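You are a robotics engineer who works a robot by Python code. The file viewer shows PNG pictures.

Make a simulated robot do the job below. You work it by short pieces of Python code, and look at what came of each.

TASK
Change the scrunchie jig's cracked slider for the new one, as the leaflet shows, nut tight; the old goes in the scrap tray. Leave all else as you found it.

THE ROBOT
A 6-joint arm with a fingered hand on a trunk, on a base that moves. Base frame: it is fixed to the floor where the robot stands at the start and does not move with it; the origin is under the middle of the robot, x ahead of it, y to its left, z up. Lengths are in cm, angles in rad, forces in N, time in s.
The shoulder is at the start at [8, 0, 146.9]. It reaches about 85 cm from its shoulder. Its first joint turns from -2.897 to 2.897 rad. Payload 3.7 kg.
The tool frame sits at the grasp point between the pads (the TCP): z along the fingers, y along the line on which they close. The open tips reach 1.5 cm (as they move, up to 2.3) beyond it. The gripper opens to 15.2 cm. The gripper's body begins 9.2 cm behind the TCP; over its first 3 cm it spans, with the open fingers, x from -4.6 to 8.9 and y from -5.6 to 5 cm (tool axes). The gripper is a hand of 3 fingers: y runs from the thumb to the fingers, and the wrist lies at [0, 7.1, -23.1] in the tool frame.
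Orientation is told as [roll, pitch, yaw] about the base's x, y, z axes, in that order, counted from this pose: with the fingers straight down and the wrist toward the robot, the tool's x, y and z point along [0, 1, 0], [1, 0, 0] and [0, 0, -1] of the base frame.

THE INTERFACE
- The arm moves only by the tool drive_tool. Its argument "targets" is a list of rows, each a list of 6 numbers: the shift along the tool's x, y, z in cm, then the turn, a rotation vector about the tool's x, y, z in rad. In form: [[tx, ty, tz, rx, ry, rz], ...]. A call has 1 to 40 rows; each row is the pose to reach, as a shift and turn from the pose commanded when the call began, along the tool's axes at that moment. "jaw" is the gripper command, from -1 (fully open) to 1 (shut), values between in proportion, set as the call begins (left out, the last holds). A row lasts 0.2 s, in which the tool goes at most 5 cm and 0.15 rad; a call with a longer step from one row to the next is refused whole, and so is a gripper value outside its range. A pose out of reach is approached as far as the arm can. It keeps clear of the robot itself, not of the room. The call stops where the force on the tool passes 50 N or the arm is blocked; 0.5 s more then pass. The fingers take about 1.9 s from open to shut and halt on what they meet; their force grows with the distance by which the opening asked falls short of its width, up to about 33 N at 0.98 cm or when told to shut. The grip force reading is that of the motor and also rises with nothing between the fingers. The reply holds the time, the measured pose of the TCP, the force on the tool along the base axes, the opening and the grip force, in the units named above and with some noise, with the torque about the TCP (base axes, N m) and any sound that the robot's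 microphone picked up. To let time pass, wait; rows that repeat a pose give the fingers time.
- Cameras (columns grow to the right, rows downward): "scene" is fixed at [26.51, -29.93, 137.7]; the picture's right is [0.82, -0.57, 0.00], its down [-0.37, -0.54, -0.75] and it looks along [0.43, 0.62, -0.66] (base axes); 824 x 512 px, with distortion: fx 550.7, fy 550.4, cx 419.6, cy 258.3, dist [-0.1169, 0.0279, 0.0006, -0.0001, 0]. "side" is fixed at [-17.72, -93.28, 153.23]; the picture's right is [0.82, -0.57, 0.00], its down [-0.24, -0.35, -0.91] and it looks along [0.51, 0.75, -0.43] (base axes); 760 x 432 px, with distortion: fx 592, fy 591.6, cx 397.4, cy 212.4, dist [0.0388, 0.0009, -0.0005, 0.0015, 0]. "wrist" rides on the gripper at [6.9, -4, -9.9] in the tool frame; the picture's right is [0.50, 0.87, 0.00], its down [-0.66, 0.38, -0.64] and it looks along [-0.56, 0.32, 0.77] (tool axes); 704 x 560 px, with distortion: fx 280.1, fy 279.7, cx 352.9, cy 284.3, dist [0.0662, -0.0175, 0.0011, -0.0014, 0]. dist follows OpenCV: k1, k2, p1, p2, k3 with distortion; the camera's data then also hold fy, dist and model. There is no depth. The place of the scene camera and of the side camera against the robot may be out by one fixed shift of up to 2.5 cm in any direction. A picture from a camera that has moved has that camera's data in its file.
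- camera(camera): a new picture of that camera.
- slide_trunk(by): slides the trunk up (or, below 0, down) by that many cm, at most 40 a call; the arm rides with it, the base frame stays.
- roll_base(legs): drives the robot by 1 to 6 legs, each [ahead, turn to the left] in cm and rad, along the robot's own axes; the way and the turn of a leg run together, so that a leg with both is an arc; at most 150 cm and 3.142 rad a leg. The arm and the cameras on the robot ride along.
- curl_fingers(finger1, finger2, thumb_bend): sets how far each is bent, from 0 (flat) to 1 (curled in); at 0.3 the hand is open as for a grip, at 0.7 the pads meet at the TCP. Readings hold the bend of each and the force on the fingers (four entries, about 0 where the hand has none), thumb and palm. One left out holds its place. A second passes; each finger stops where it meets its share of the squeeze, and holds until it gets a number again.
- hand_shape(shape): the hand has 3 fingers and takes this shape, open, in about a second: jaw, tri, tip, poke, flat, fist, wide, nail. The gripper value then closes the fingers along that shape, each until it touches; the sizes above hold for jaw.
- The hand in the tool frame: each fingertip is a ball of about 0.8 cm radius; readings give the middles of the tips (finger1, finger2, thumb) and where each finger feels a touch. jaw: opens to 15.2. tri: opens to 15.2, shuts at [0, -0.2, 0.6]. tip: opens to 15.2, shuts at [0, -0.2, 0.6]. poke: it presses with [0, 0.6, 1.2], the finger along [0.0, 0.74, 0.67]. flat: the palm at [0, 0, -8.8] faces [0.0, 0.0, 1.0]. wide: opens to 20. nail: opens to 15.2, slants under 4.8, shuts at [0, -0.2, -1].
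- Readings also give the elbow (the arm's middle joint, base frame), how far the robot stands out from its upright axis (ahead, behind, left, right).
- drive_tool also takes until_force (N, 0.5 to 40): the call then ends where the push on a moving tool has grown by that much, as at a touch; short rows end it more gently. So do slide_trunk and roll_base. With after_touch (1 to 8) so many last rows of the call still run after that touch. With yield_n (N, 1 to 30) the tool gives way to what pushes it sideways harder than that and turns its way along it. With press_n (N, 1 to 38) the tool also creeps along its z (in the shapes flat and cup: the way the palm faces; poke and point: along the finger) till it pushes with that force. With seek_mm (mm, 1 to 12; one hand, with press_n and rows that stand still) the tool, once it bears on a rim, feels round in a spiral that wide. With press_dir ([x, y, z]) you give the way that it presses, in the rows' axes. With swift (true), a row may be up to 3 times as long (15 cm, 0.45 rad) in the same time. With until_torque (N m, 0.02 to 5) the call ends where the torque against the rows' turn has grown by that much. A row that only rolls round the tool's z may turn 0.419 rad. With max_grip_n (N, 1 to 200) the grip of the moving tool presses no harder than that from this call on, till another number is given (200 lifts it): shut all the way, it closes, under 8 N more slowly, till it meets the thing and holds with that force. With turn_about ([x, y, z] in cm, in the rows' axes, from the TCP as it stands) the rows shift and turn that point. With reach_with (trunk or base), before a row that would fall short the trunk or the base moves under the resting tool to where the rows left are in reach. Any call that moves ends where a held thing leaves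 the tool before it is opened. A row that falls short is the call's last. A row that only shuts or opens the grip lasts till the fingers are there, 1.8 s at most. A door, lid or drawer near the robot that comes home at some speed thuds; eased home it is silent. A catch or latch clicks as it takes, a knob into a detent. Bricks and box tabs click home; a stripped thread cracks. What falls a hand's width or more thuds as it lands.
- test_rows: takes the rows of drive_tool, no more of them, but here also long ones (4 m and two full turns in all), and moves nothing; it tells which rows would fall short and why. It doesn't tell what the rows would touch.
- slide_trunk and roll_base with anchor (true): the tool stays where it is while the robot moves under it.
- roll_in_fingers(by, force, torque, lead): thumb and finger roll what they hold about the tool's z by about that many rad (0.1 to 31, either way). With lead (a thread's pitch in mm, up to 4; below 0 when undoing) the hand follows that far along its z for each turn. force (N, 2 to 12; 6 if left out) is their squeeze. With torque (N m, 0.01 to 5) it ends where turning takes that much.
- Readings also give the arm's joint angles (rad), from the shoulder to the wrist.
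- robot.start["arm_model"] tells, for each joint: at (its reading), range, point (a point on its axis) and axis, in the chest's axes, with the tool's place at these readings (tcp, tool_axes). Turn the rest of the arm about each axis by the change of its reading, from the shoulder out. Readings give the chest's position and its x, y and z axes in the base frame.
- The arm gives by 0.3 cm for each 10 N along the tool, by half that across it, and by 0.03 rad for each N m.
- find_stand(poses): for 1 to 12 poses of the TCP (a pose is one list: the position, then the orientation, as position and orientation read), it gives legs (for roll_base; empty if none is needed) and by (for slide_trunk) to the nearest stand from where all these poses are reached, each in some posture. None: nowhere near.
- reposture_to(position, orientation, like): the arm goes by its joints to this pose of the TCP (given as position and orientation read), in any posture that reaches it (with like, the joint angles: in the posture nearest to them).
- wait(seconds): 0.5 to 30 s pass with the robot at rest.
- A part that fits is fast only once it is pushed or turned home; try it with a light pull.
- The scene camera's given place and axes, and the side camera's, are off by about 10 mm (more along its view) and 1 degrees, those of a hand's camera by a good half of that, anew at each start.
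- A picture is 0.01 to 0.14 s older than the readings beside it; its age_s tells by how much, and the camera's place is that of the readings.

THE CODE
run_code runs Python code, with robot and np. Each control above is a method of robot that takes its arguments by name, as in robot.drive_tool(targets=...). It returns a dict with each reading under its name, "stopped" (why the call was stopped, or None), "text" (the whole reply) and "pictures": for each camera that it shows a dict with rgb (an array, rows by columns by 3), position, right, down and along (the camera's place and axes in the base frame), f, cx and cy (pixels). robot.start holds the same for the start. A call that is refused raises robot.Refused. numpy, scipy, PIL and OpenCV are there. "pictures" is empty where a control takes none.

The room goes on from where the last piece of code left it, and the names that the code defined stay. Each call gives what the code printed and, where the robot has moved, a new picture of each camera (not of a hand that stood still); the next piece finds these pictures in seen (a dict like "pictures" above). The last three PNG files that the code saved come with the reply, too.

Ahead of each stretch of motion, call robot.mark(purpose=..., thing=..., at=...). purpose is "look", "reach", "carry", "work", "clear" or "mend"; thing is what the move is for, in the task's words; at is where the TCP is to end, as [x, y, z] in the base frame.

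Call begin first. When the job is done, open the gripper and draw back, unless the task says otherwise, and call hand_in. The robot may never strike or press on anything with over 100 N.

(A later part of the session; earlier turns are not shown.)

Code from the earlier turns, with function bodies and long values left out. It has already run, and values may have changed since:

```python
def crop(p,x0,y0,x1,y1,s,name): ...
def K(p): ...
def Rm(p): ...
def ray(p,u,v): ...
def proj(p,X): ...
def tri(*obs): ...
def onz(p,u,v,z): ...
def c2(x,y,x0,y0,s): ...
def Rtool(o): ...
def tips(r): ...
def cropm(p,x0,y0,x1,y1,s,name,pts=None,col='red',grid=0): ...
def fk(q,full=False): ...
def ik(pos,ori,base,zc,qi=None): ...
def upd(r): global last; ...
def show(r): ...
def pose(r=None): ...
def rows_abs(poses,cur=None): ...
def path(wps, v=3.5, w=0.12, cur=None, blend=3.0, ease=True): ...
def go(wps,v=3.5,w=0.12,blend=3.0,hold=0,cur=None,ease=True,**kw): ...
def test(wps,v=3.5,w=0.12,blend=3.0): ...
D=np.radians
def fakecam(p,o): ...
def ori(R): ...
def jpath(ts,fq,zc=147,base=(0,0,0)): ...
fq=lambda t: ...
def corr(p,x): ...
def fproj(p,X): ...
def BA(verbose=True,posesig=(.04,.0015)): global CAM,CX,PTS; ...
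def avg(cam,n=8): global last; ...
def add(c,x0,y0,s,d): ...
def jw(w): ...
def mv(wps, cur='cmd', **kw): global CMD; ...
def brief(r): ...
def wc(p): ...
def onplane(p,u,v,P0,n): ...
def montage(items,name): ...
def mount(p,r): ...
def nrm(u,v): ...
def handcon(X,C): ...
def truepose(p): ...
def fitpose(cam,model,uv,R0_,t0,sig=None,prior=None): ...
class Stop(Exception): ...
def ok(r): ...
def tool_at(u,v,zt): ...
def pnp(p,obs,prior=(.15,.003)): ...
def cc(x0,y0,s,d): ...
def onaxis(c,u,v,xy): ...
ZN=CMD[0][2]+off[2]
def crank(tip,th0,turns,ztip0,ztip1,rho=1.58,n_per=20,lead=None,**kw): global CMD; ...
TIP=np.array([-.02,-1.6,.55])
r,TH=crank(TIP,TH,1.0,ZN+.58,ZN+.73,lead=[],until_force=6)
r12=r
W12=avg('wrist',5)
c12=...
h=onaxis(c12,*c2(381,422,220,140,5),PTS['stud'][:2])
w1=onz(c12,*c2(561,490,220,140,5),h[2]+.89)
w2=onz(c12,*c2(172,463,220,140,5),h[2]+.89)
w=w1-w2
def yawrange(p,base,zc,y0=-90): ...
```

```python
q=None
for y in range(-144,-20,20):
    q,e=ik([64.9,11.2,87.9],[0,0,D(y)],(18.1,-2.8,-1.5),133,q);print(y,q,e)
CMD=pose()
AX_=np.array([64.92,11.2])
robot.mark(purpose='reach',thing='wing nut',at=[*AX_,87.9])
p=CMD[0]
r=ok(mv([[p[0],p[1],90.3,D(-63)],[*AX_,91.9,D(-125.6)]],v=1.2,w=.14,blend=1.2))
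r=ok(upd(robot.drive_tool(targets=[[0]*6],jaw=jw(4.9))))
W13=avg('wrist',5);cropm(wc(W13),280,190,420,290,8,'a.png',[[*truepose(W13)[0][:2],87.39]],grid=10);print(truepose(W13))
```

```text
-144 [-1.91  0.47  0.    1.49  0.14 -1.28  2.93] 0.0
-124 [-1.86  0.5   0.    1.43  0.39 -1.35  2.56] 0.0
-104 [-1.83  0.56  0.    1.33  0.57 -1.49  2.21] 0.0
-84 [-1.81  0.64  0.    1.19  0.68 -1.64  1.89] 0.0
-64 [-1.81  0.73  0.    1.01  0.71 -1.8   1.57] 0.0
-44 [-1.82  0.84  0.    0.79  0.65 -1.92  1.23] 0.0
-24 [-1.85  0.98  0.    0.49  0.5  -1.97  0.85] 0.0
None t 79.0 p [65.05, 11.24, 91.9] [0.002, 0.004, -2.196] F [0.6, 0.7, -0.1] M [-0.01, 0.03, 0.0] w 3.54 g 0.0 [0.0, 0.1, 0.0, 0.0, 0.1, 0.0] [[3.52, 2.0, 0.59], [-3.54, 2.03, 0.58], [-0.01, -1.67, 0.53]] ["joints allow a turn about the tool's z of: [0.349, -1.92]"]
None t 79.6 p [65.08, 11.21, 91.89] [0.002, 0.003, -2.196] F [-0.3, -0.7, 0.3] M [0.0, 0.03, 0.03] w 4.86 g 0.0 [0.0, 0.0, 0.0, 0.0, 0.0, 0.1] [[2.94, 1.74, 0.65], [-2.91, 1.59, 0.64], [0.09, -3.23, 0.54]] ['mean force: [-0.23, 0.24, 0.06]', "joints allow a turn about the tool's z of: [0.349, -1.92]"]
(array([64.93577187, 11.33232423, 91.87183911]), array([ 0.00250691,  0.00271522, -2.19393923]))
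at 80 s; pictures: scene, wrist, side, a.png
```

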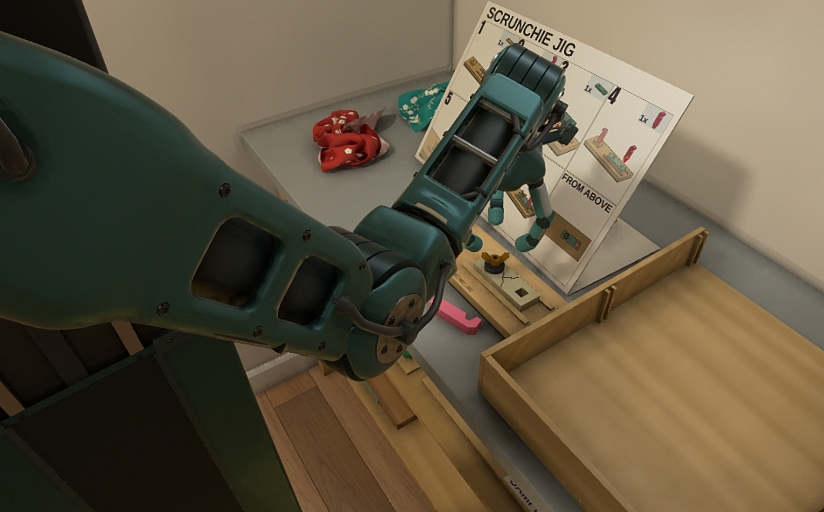

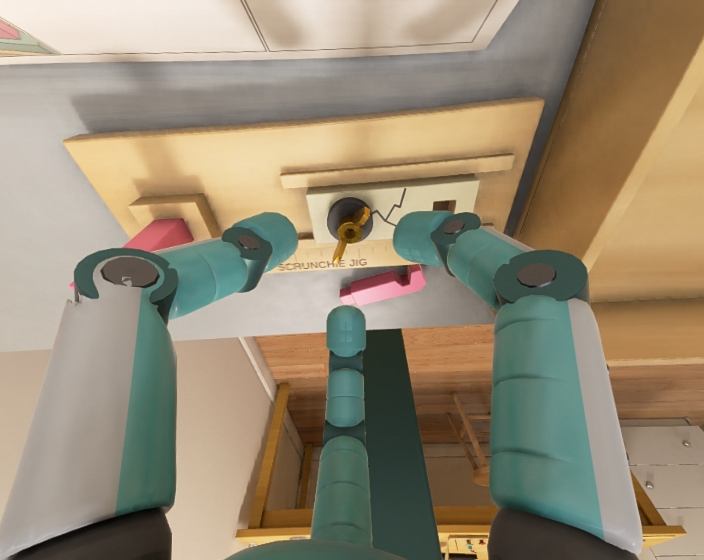

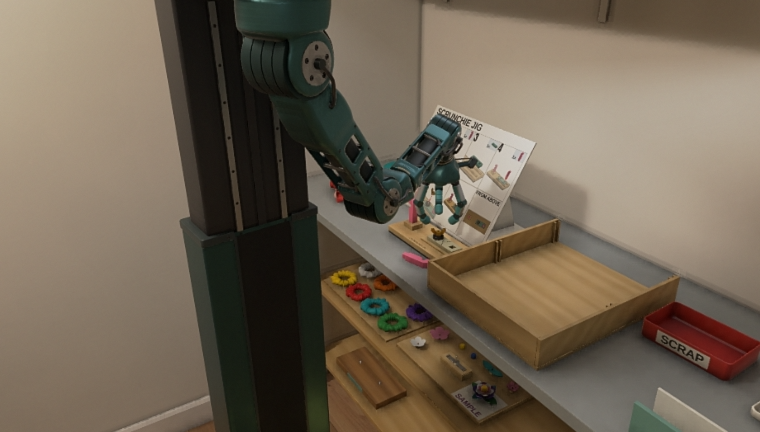

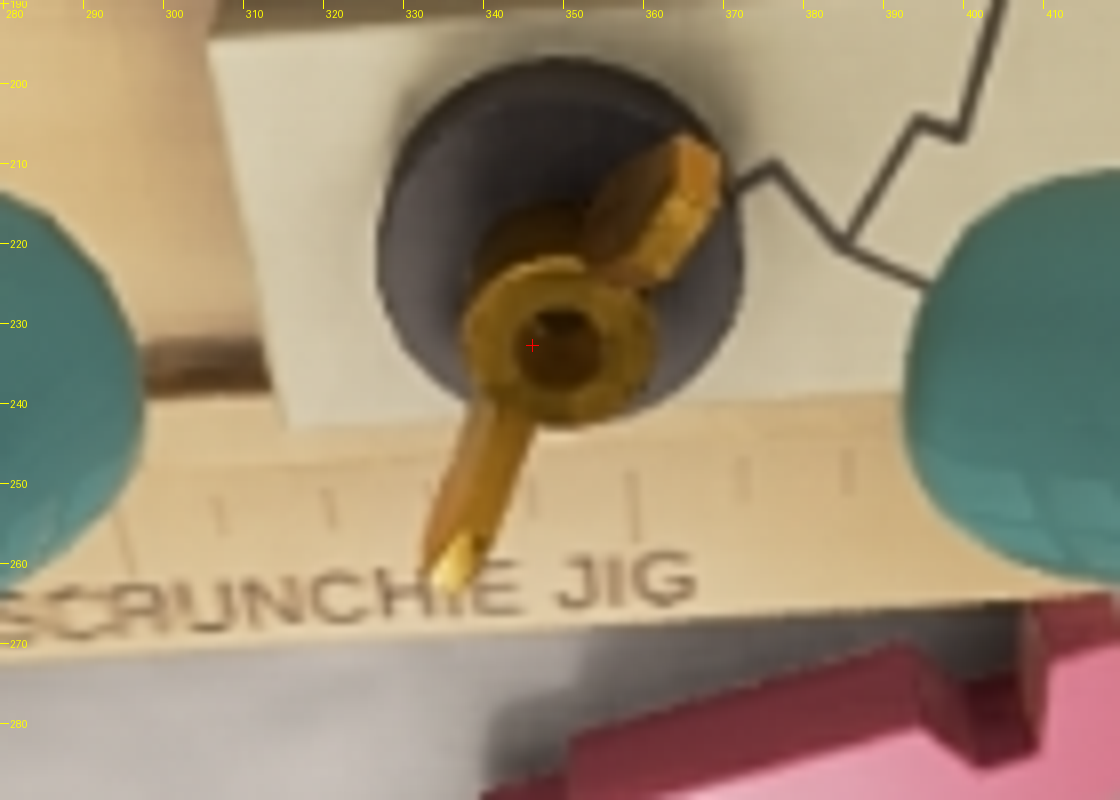

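```python
q=tool_at(349.5,232.6,91.87-87.39);off=Rtool(CMD[1])@q;print(off.round(2))
AX_=CMD[0][:2]+off[:2];print(AX_)
r=ok(upd(robot.slide_trunk(by=-4,until_force=4)));CMD=(CMD[0]-[0,0,4],CMD[1])
ZG=87.88
r=ok(mv([[*AX_,ZG,D(-125.6)]]))
robot.mark(purpose='work',thing='wing nut',at=[*AX_,88.1])
def shut(n,j=1): return upd(robot.drive_tool(targets=[[0]*6],jaw=j,max_grip_n=n))
r=ok(shut(8));f0=np.array(r['mean force'])
def turn(y1,z1,hold=3,w=.14,**kw):
    # about the vertical through the TCP, the long way if need be
    global CMD
    y0=CMD[1][2];n=int(np.ceil(abs(y1-y0)/w))+1;u=np.r_[.5,np.ones(n-2),.5].cumsum();u/=u[-1]
    ps=[(np.array([*CMD[0][:2],CMD[0][2]+(z1-CMD[0][2])*a]),np.array([0,0,y0+(y1-y0)*a])) for a in u]
    rows=rows_abs(ps,CMD);r=upd(robot.drive_tool(targets=rows+[rows[-1]]*hold,**kw))
    CMD=ps[-1] if r['stopped'] is None else pose(r);return r
r=ok(turn(D(-24),ZG+.035+.17));print(r.get('mean force'),f0,r['joint angles'])
W14=avg('wrist',5);cropm(wc(W14),220,140,470,360,5,'a.png',grid=10);print(truepose(W14))
```

```text
[-0.02 -0.2  -4.48]
[64.89789643 11.00229029]
None t 82.7 p [65.1, 11.29, 87.91] [0.002, 0.003, -2.196] F [0.4, 0.0, -0.5] M [-0.01, 0.02, -0.01] w 4.86 g 0.1 [0.0, 0.0, 0.0, 0.0, 0.0, 0.0] [[2.83, 1.66, 0.66], [-2.87, 1.54, 0.58], [-0.05, -3.26, 0.55]] []
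None t 83.2 p [64.83, 11.0, 87.83] [0.002, 0.003, -2.196] F [1.3, 0.7, -0.4] M [-0.01, 0.0, 0.01] w 4.86 g 0.0 [0.0, 0.0, 0.0, 0.0, 0.0, 0.1] [[2.83, 1.66, 0.66], [-2.87, 1.54, 0.58], [-0.05, -3.26, 0.55]] ["joints allow a turn about the tool's z of: [0.349, -1.92]"]
None t 84.9 p [64.86, 10.98, 87.8] [0.002, 0.003, -2.196] F [1.1, -0.1, -0.3] M [0.01, -0.03, 0.01] w 1.28 g 8.2 [3.1, 3.9, 0.1, 0.0, 6.4, 0.0] [[1.42, 0.9, 0.54], [-1.5, 0.9, 0.57], [-0.04, -1.17, 0.73]] ['mean force: [0.19, 0.12, 0.14]', 'touch: [[1.42, 0.23, 0.52], [-1.51, 0.32, 0.61], [-0.21, -0.62, 0.68]]', "joints allow a turn about the tool's z of: [0.349, -1.92]"]
None t 88.9 p [64.8, 11.2, 88.02] [0.003, -0.002, -0.416] F [0.2, 3.9, -2.1] M [0.03, 0.02, -0.05] w 1.32 g 7.7 [3.8, 4.8, 0.0, 0.1, 10.0, 0.0] [[1.28, 0.68, 0.56], [-1.31, 0.85, 0.52], [-0.07, -1.19, 0.58]] ['mean force: [0.1, 3.92, -1.77]', 'touch: [[1.33, 0.16, 0.53], [-1.32, 0.2, 0.53], [-0.26, -0.73, 0.59]]', "joints allow a turn about the tool's z of: [2.094, -0.175]"]
[0.1, 3.92, -1.77] [0.19 0.12 0.14] [-1.847, 0.96, 0.0, 0.539, 0.51, -1.986, 0.853]
(array([64.85982653, 11.33829782, 87.84816445]), array([ 0.00340501, -0.00042396, -0.41308761]))
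at 89 s; pictures: scene, wrist, side, a.png
```

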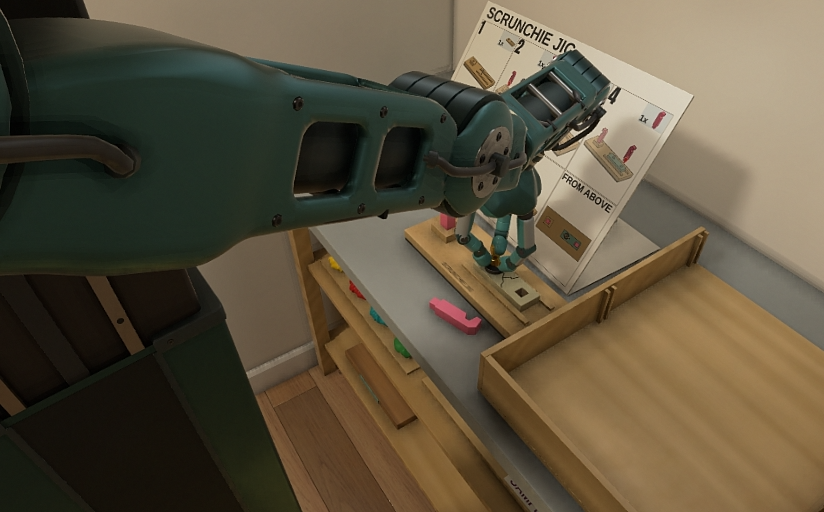

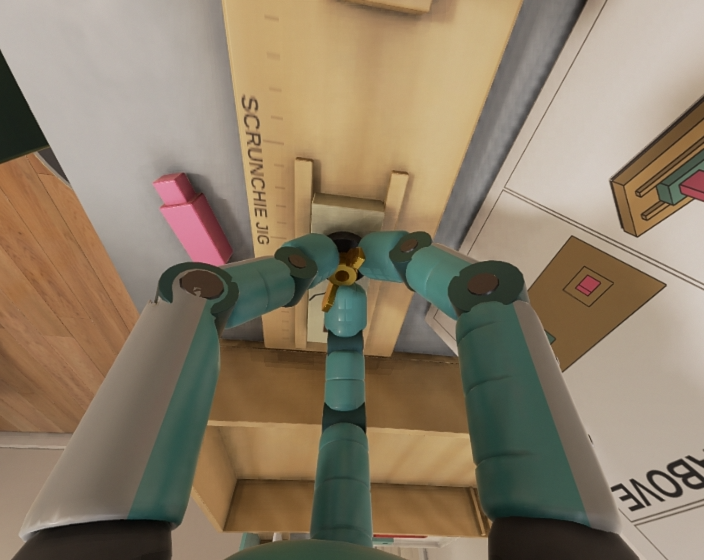

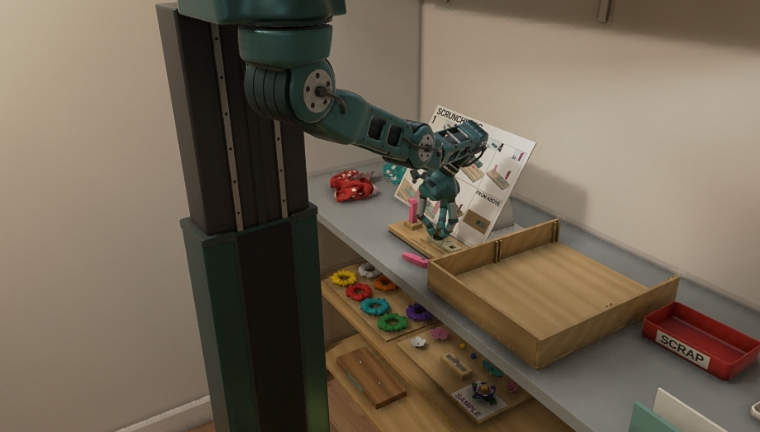

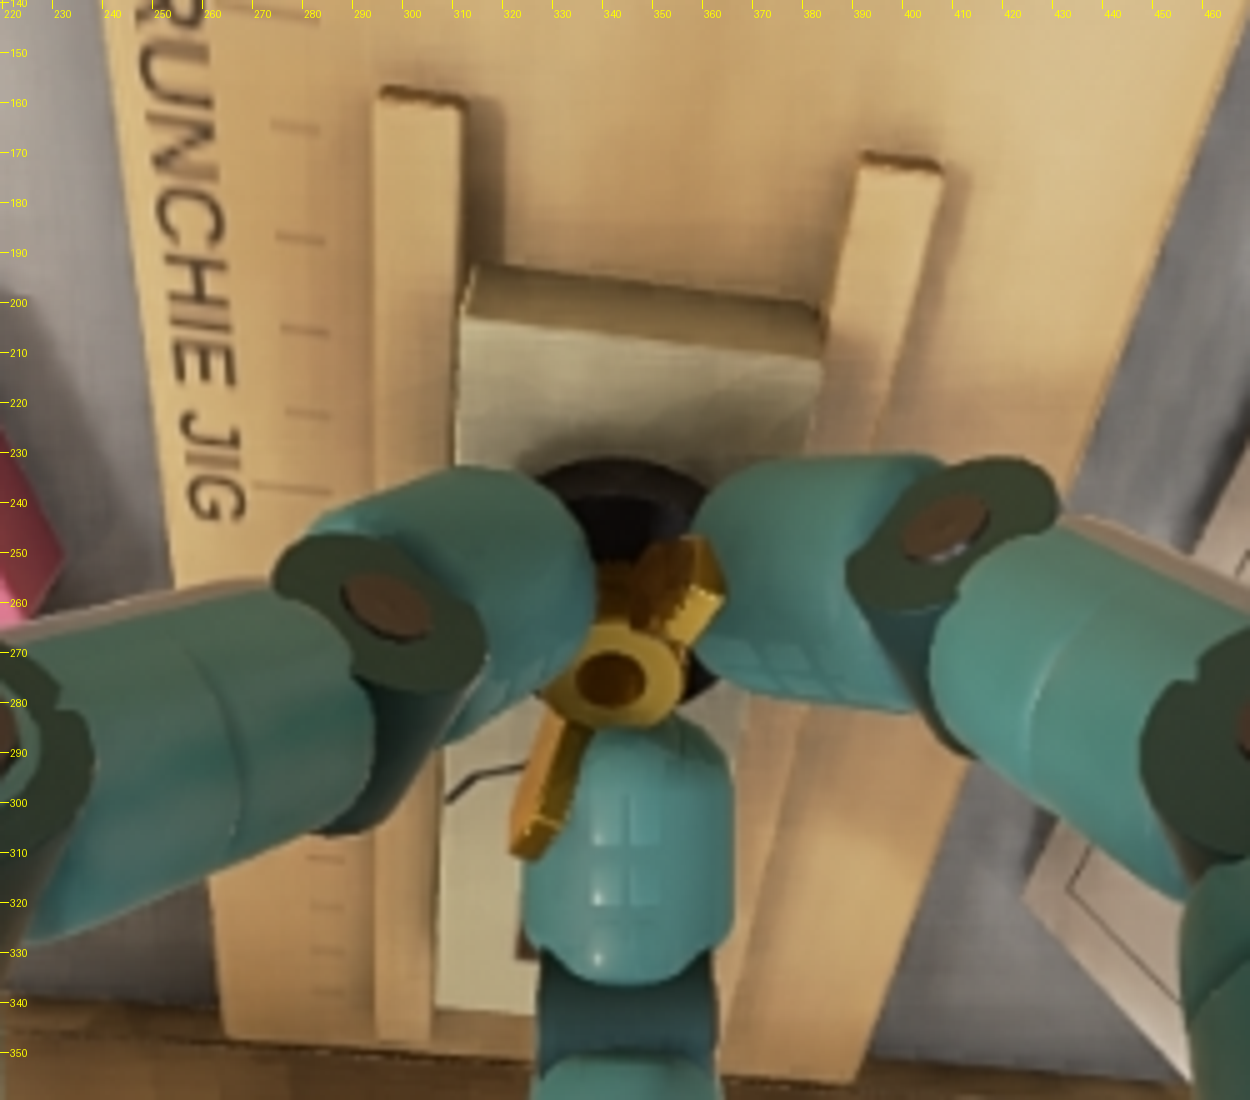

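```python
AX_=AX_+[-.04,.08];NT=1.93
def backstroke(y1,z1,w=.3):
    global CMD
    p=np.array([*AX_,z1]);r=upd(robot.drive_tool(targets=[[0]*6],jaw=jw(4.9)))
    if r['stopped']: return r
    y0=CMD[1][2];n=int(np.ceil(abs(y1-y0)/w))+1;u=np.r_[.5,np.ones(n-2),.5].cumsum();u/=u[-1]
    s=np.sign(y1-y0);ps=[(p,np.array([0,0,y0+s*.1]))]+[(p,np.array([0,0,y0+s*.1+(y1-y0-s*.1)*a])) for a in u]
    r=upd(robot.drive_tool(targets=rows_abs(ps,CMD)));CMD=ps[-1] if r['stopped'] is None else pose(r);return r
def stroke():
    global NT
    z=ZG+(NT-1.65)*.125
    ok(backstroke(D(-144),z));r=ok(shut(8))
    r=ok(turn(D(-24),z+.04+.25));NT+=1/3;print('turns',round(NT,2),'mean',r['mean force']);return r
for i in range(2):
    r=stroke()
    if r['mean force'][2]>-1.0: break
W15=avg('wrist',5);cropm(wc(W15),220,140,470,360,5,'a.png',grid=10);print(truepose(W15))
```

```text
None t 92.9 p [64.82, 11.09, 87.91] [-0.002, 0.003, -2.516] F [-1.2, 0.0, -0.1] M [0.02, 0.01, -0.02] w 4.92 g 0.0 [0.0, 0.1, 0.0, 0.0, 0.0, 0.1] [[2.74, 1.66, 0.57], [-2.88, 1.72, 0.72], [-0.01, -3.27, 0.64]] ["joints allow a turn about the tool's z of: [0.0, -2.269]"]
None t 95.0 p [65.02, 10.96, 88.04] [0.001, 0.002, -2.513] F [0.6, -2.1, 2.7] M [-0.03, -0.02, 0.02] w 1.1 g 2.8 [4.4, 0.6, 0.0, 0.0, 0.1, 0.0] [[1.09, 0.66, 0.77], [-1.36, 0.76, 0.69], [0.0, -1.39, 0.63]] ['mean force: [0.49, -0.22, 0.2]', 'touch: [[0.72, 0.83, 1.14], [-0.75, 0.51, 0.65], -]', "joints allow a turn about the tool's z of: [0.0, -2.269]"]
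None t 98.9 p [64.85, 11.23, 88.04] [0.005, -0.001, -0.417] F [0.3, 3.6, -3.7] M [0.01, -0.03, 0.04] w 1.03 g 8.1 [7.1, 6.9, 0.0, 0.0, 7.5, 0.1] [[0.93, 0.5, 0.62], [-1.28, 0.67, 0.57], [0.06, -1.31, 0.46]] ['mean force: [-0.1, 3.35, -2.84]', 'touch: [[0.4, 0.38, 0.58], [-0.78, 0.31, 0.59], [-0.22, -0.93, 0.49]]', "joints allow a turn about the tool's z of: [2.094, -0.175]"]
turns 2.26 mean [-0.1, 3.35, -2.84]
None t 103.0 p [64.88, 11.04, 87.92] [-0.001, 0.006, -2.516] F [-0.5, 0.5, -0.2] M [0.02, -0.05, 0.01] w 4.87 g 0.1 [0.0, 0.0, 0.0, 0.1, 0.0, 0.1] [[2.68, 1.63, 0.61], [-2.8, 1.59, 0.63], [-0.03, -3.26, 0.64]] ["joints allow a turn about the tool's z of: [0.0, -2.269]"]
None t 104.9 p [64.84, 11.38, 88.05] [0.001, 0.004, -2.509] F [-1.0, 2.2, -0.2] M [-0.01, 0.03, -0.02] w 0.8 g 8.5 [3.7, 5.9, 0.0, 0.0, 3.4, 0.0] [[1.27, 0.8, 0.58], [-1.08, 0.63, 0.84], [-0.04, -1.16, 0.63]] ['mean force: [-0.33, 0.84, 0.12]', 'touch: [[0.71, 0.54, 0.6], [-0.56, 0.84, 1.02], [0.26, -0.57, 0.59]]', "joints allow a turn about the tool's z of: [0.0, -2.269]"]
None t 109.2 p [64.59, 11.03, 87.98] [-0.003, 0.004, -0.418] F [-3.9, 0.1, -3.4] M [0.02, 0.03, -0.03] w 0.92 g 7.9 [7.9, 9.8, 0.1, 0.0, 6.2, 0.0] [[1.35, 0.64, 0.61], [-1.1, 0.53, 0.61], [0.02, -1.07, 0.55]] ['mean force: [-4.29, -0.32, -3.08]', 'touch: [[0.68, 0.61, 0.64], [-0.61, 0.68, 0.6], [0.15, -0.41, 0.57]]', "joints allow a turn about the tool's z of: [2.094, -0.175]"]
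turns 2.6 mean [-4.29, -0.32, -3.08]
(array([64.52989689, 11.09500997, 87.9938299 ]), array([-0.00268116,  0.00624354, -0.41875227]))
at 109 s; pictures: scene, wrist, side, a.png
```

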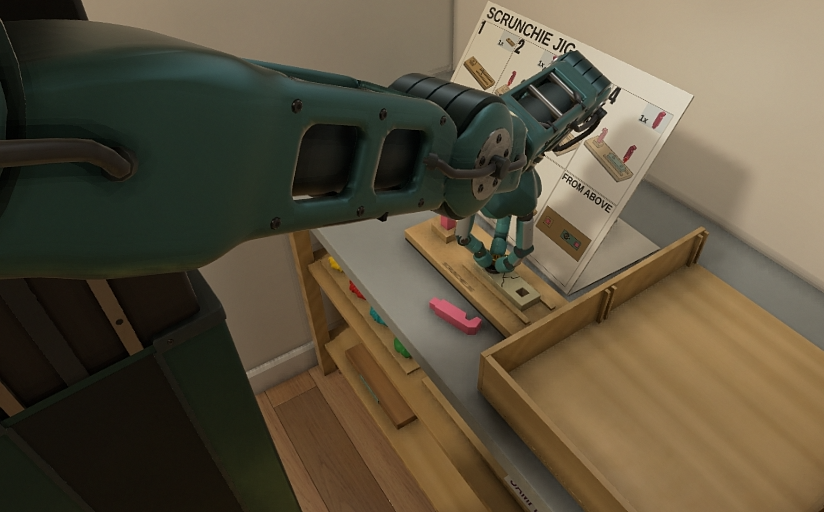

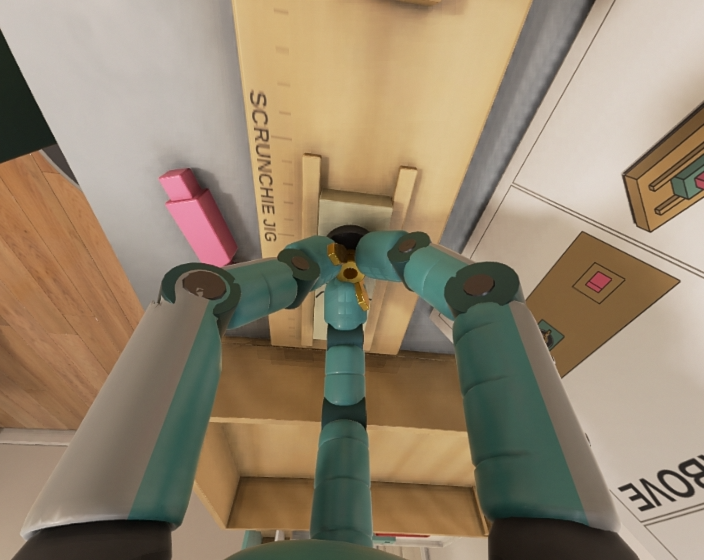

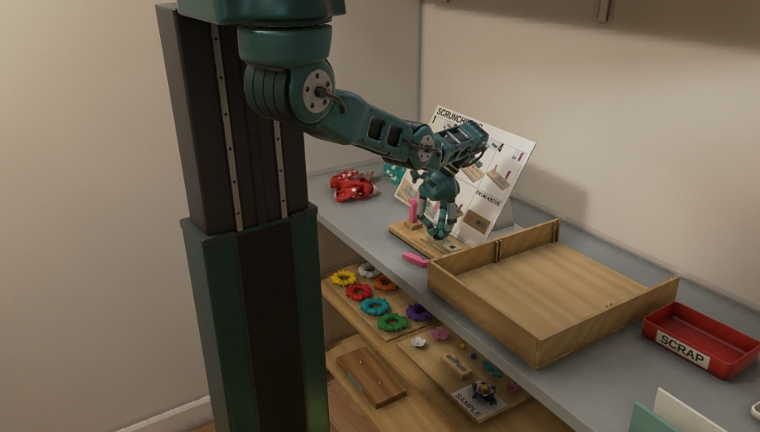

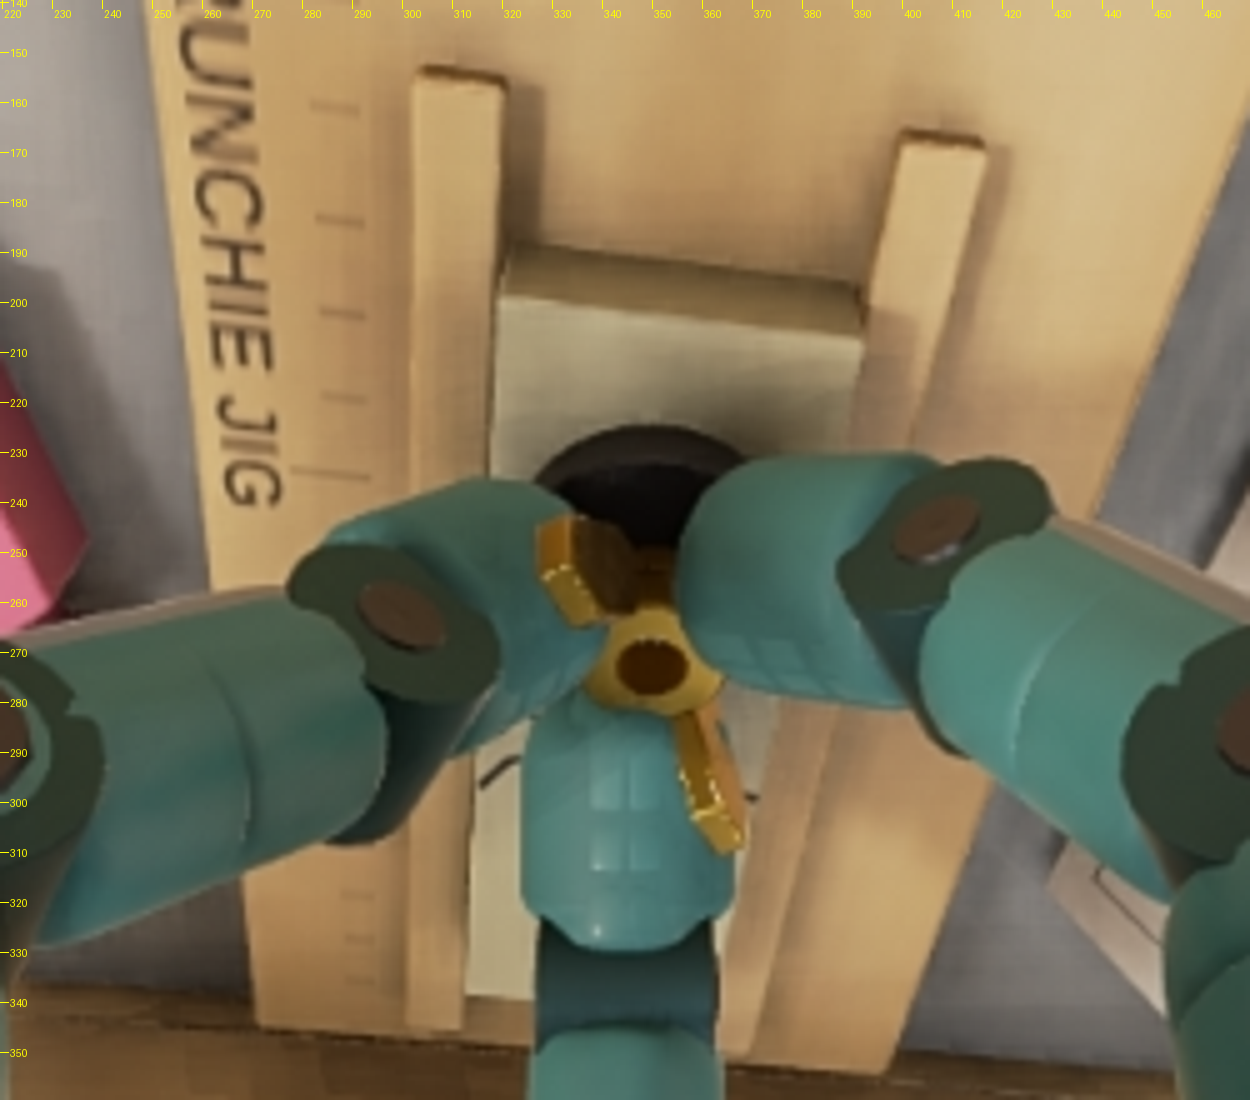

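```python
c15=pnp(W15,cc(220,140,5,{'sl_NL':(499,296),'sl_FL':(864,340),'railNL':(413,80),'railFL':(897,144),'railN':(407,1027),'bdNR':(259,1025),'bdFR':(893,1072)}))
print(onaxis(c15,*c2(652,667,220,140,5),PTS['stud'][:2]).round(2))
p=CMD[0]+[-.3,0,0]
r=ok(mv([[*p,D(-24)]],hold=3));print(r['mean force'])
W16=avg('wrist',5);cropm(wc(W16),220,140,470,360,5,'a.png',grid=10);print(truepose(W16),CMD)
```

```text
pnp shift [ 0.2  -0.06  0.09] res 2.2
[64.92 11.2  87.51]
None t 110.5 p [64.56, 11.06, 88.0] [0.002, 0.0, -0.419] F [-1.9, -1.9, -3.4] M [-0.02, 0.05, -0.01] w 0.92 g 7.8 [7.3, 9.5, 0.1, 0.0, 5.5, 0.0] [[1.35, 0.64, 0.61], [-1.1, 0.53, 0.61], [0.02, -1.07, 0.55]] ['mean force: [-2.06, -1.41, -3.63]', 'touch: [[0.66, 0.55, 0.53], [-0.6, 0.64, 0.6], [0.16, -0.53, 0.59]]', "joints allow a turn about the tool's z of: [2.094, -0.175]"]
[-2.06, -1.41, -3.63]
(array([64.65824009, 11.09368739, 88.02276373]), array([ 0.00140057,  0.00189016, -0.41970563])) (array([64.55789643, 11.08229029, 88.24666667]), array([ 0.        ,  0.        , -0.41887902]))
at 111 s; pictures: scene, wrist, side, a.png
```

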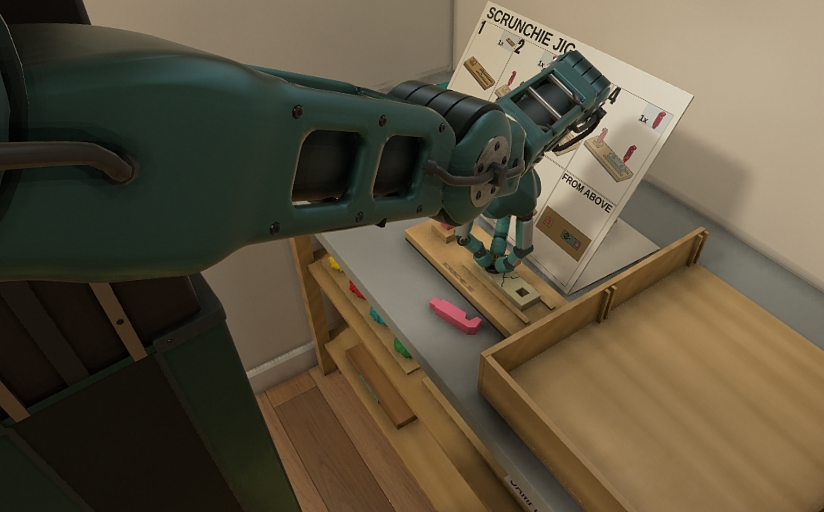

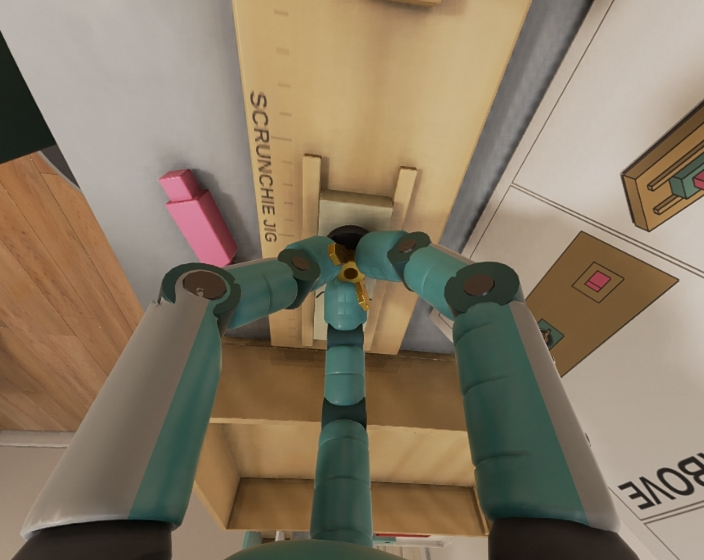

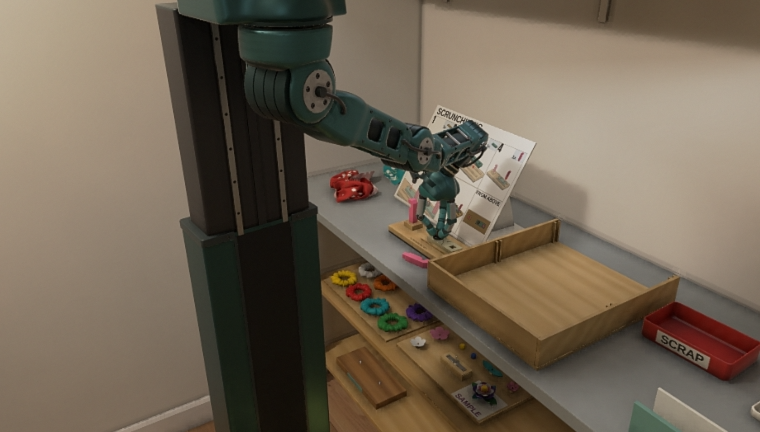

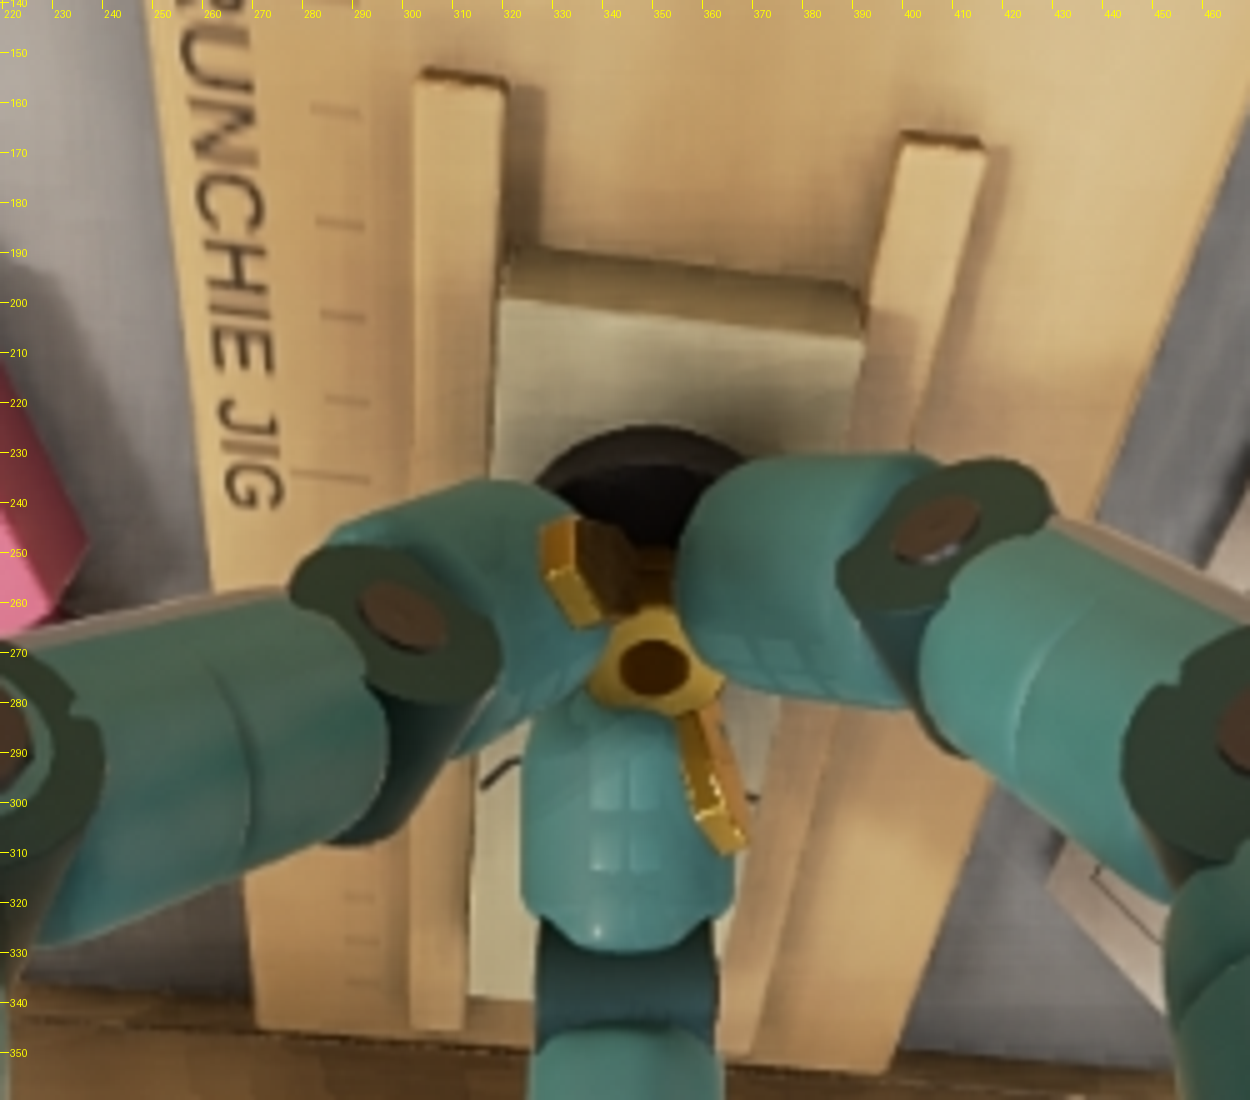

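```python
AX_=AX_+[-.05,.05]
def stroke():
    global NT
    z=ZG-.05+(NT-1.65)*.125
    ok(backstroke(D(-144),z));r=ok(shut(8))
    r=ok(turn(D(-24),z+.04+.33));NT+=1/3;print('turns',round(NT,2),'mean',r['mean force'],'lag',round(CMD[0][2]-r['position'][2],2));return r
for i in range(2):
    r=stroke()
    if r['mean force'][2]>-2.2: break
W17=avg('wrist',5);cropm(wc(W17),220,140,470,360,5,'a.png',grid=10);print(truepose(W17))
```

```text
None t 115.0 p [64.91, 11.19, 87.86] [0.004, 0.005, -2.516] F [-0.5, -0.1, 0.9] M [-0.02, 0.01, -0.03] w 5.02 g 0.0 [0.1, 0.0, 0.1, 0.0, 0.1, 0.1] [[2.86, 1.58, 0.57], [-2.91, 1.71, 0.51], [-0.06, -3.33, 0.66]] ["joints allow a turn about the tool's z of: [0.0, -2.269]"]
None t 117.1 p [64.77, 11.1, 87.87] [-0.001, 0.003, -2.512] F [-2.0, 0.3, 0.1] M [0.02, 0.03, -0.02] w 1.61 g 8.1 [4.1, 3.6, 0.0, 0.0, 5.8, 0.0] [[1.6, 0.87, 0.54], [-1.34, 0.72, 0.59], [-0.03, -1.16, 0.68]] ['mean force: [-0.25, -0.31, -0.24]', 'touch: [[1.68, 0.25, 0.48], [-1.24, 0.12, 0.51], [0.11, -0.68, 0.6]]', "joints allow a turn about the tool's z of: [0.0, -2.269]"]
None t 121.4 p [64.72, 11.0, 88.07] [0.004, 0.0, -0.422] F [-0.3, -3.4, -1.8] M [-0.03, 0.01, -0.01] w 1.51 g 8.1 [6.0, 3.3, 0.1, 0.0, 8.7, 0.0] [[1.52, 0.88, 0.57], [-1.12, 0.67, 0.57], [-0.03, -1.23, 0.56]] ['mean force: [-0.71, -3.73, -1.76]', 'touch: [[1.58, 0.27, 0.48], [-1.12, 0.0, 0.55], [0.17, -0.7, 0.62]]', "joints allow a turn about the tool's z of: [2.094, -0.175]"]
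turns 2.93 mean [-0.71, -3.73, -1.76] lag 0.25
(array([64.88011461, 10.96397532, 88.01186899]), array([ 0.00198455,  0.00110191, -0.42192947]))
at 121 s; pictures: scene, wrist, side, a.png
```

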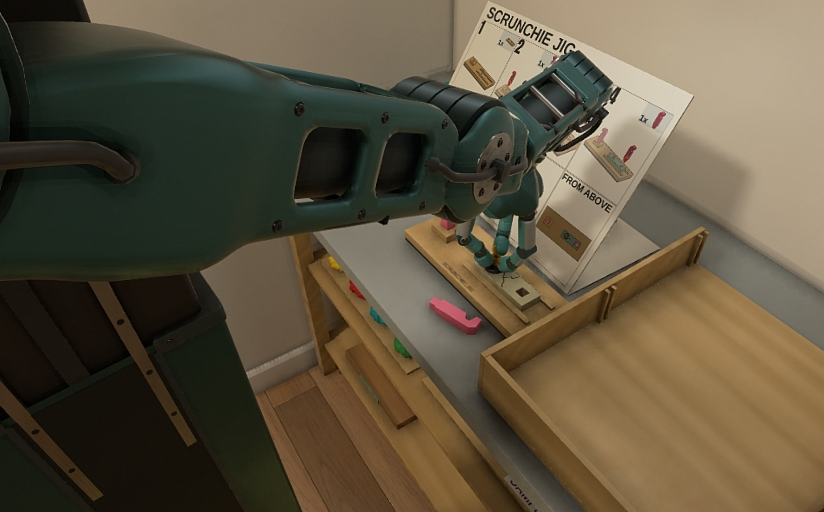

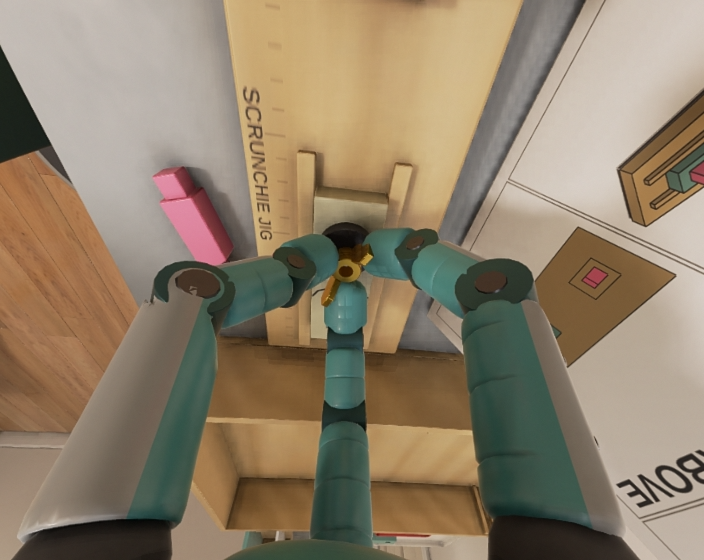

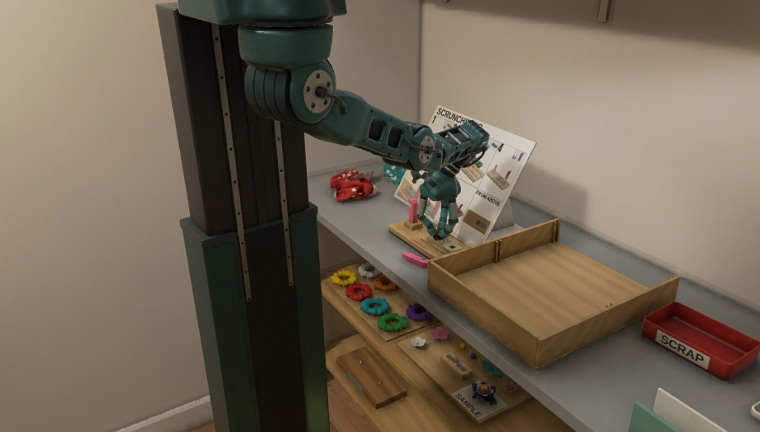

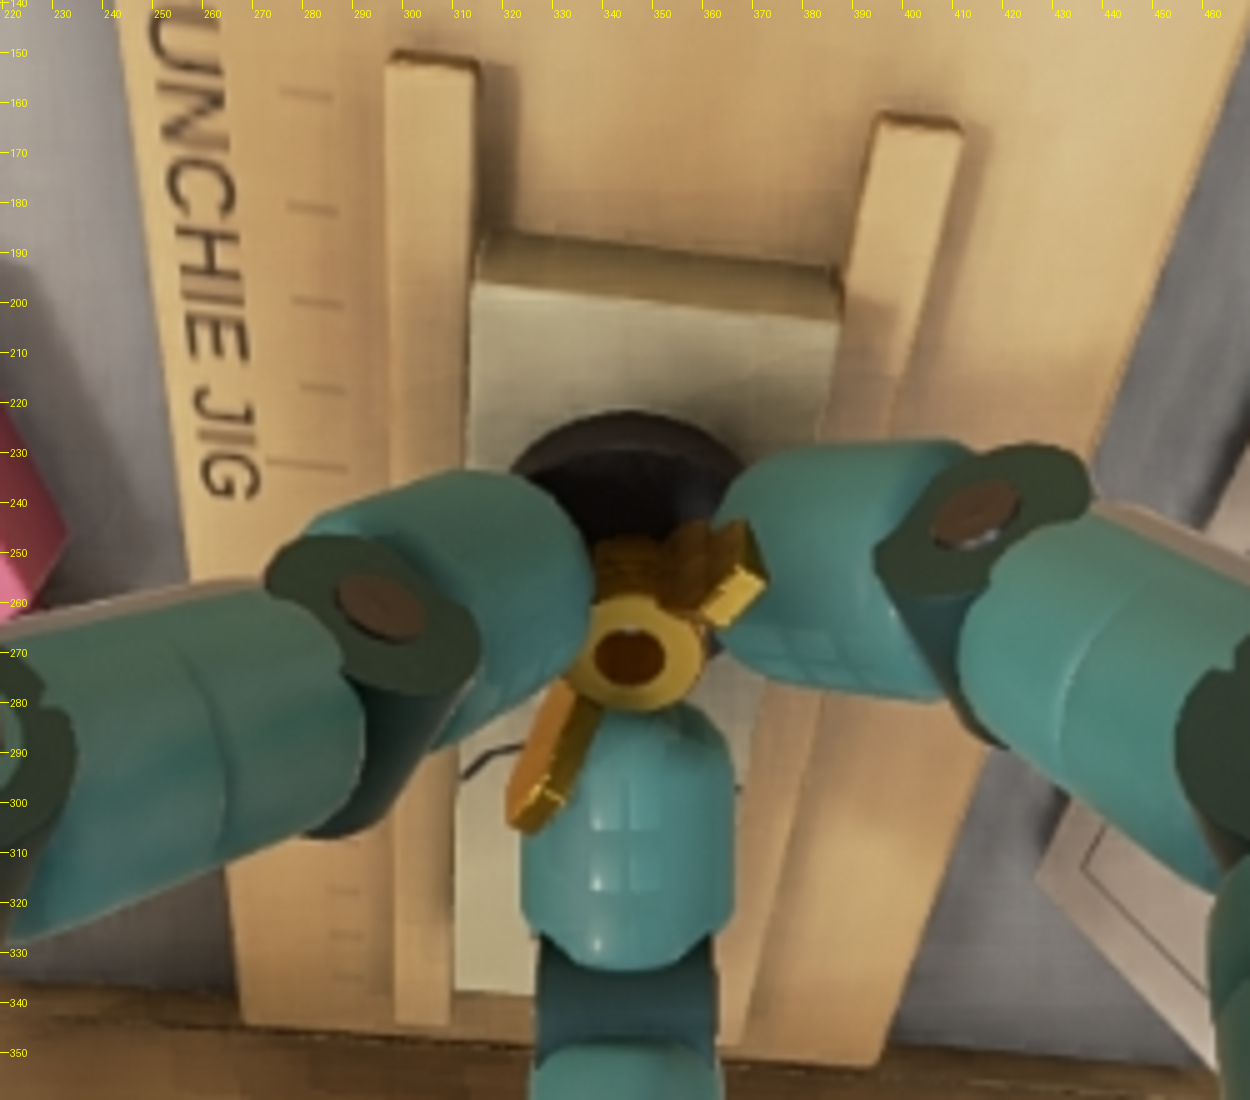

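```python
p=CMD[0]+[-.05,-.3,.15]
r=ok(mv([[*p,D(-24)]],hold=3));print(r['mean force'],CMD[0][2]-r['position'][2])
W18=avg('wrist',5);montage([(W17,300,200,400,320,6),(W18,300,200,400,320,6)],'a.png')
```

```text
None t 122.7 p [64.69, 10.88, 88.21] [0.005, 0.0, -0.421] F [-1.5, -1.5, -6.6] M [-0.08, 0.02, -0.04] w 1.38 g 8.3 [4.7, 3.2, 0.0, 0.1, 8.3, 0.1] [[1.52, 0.88, 0.57], [-1.1, 0.62, 0.46], [-0.03, -1.23, 0.56]] ['mean force: [-0.82, -1.66, -5.6]', 'touch: [[1.6, 0.24, 0.54], [-1.09, -0.06, 0.47], [0.23, -0.73, 0.51]]', "joints allow a turn about the tool's z of: [2.094, -0.175]"]
[-0.82, -1.66, -5.6] 0.2583333333333542
at 123 s; pictures: scene, wrist, side, t.png, a.png
```

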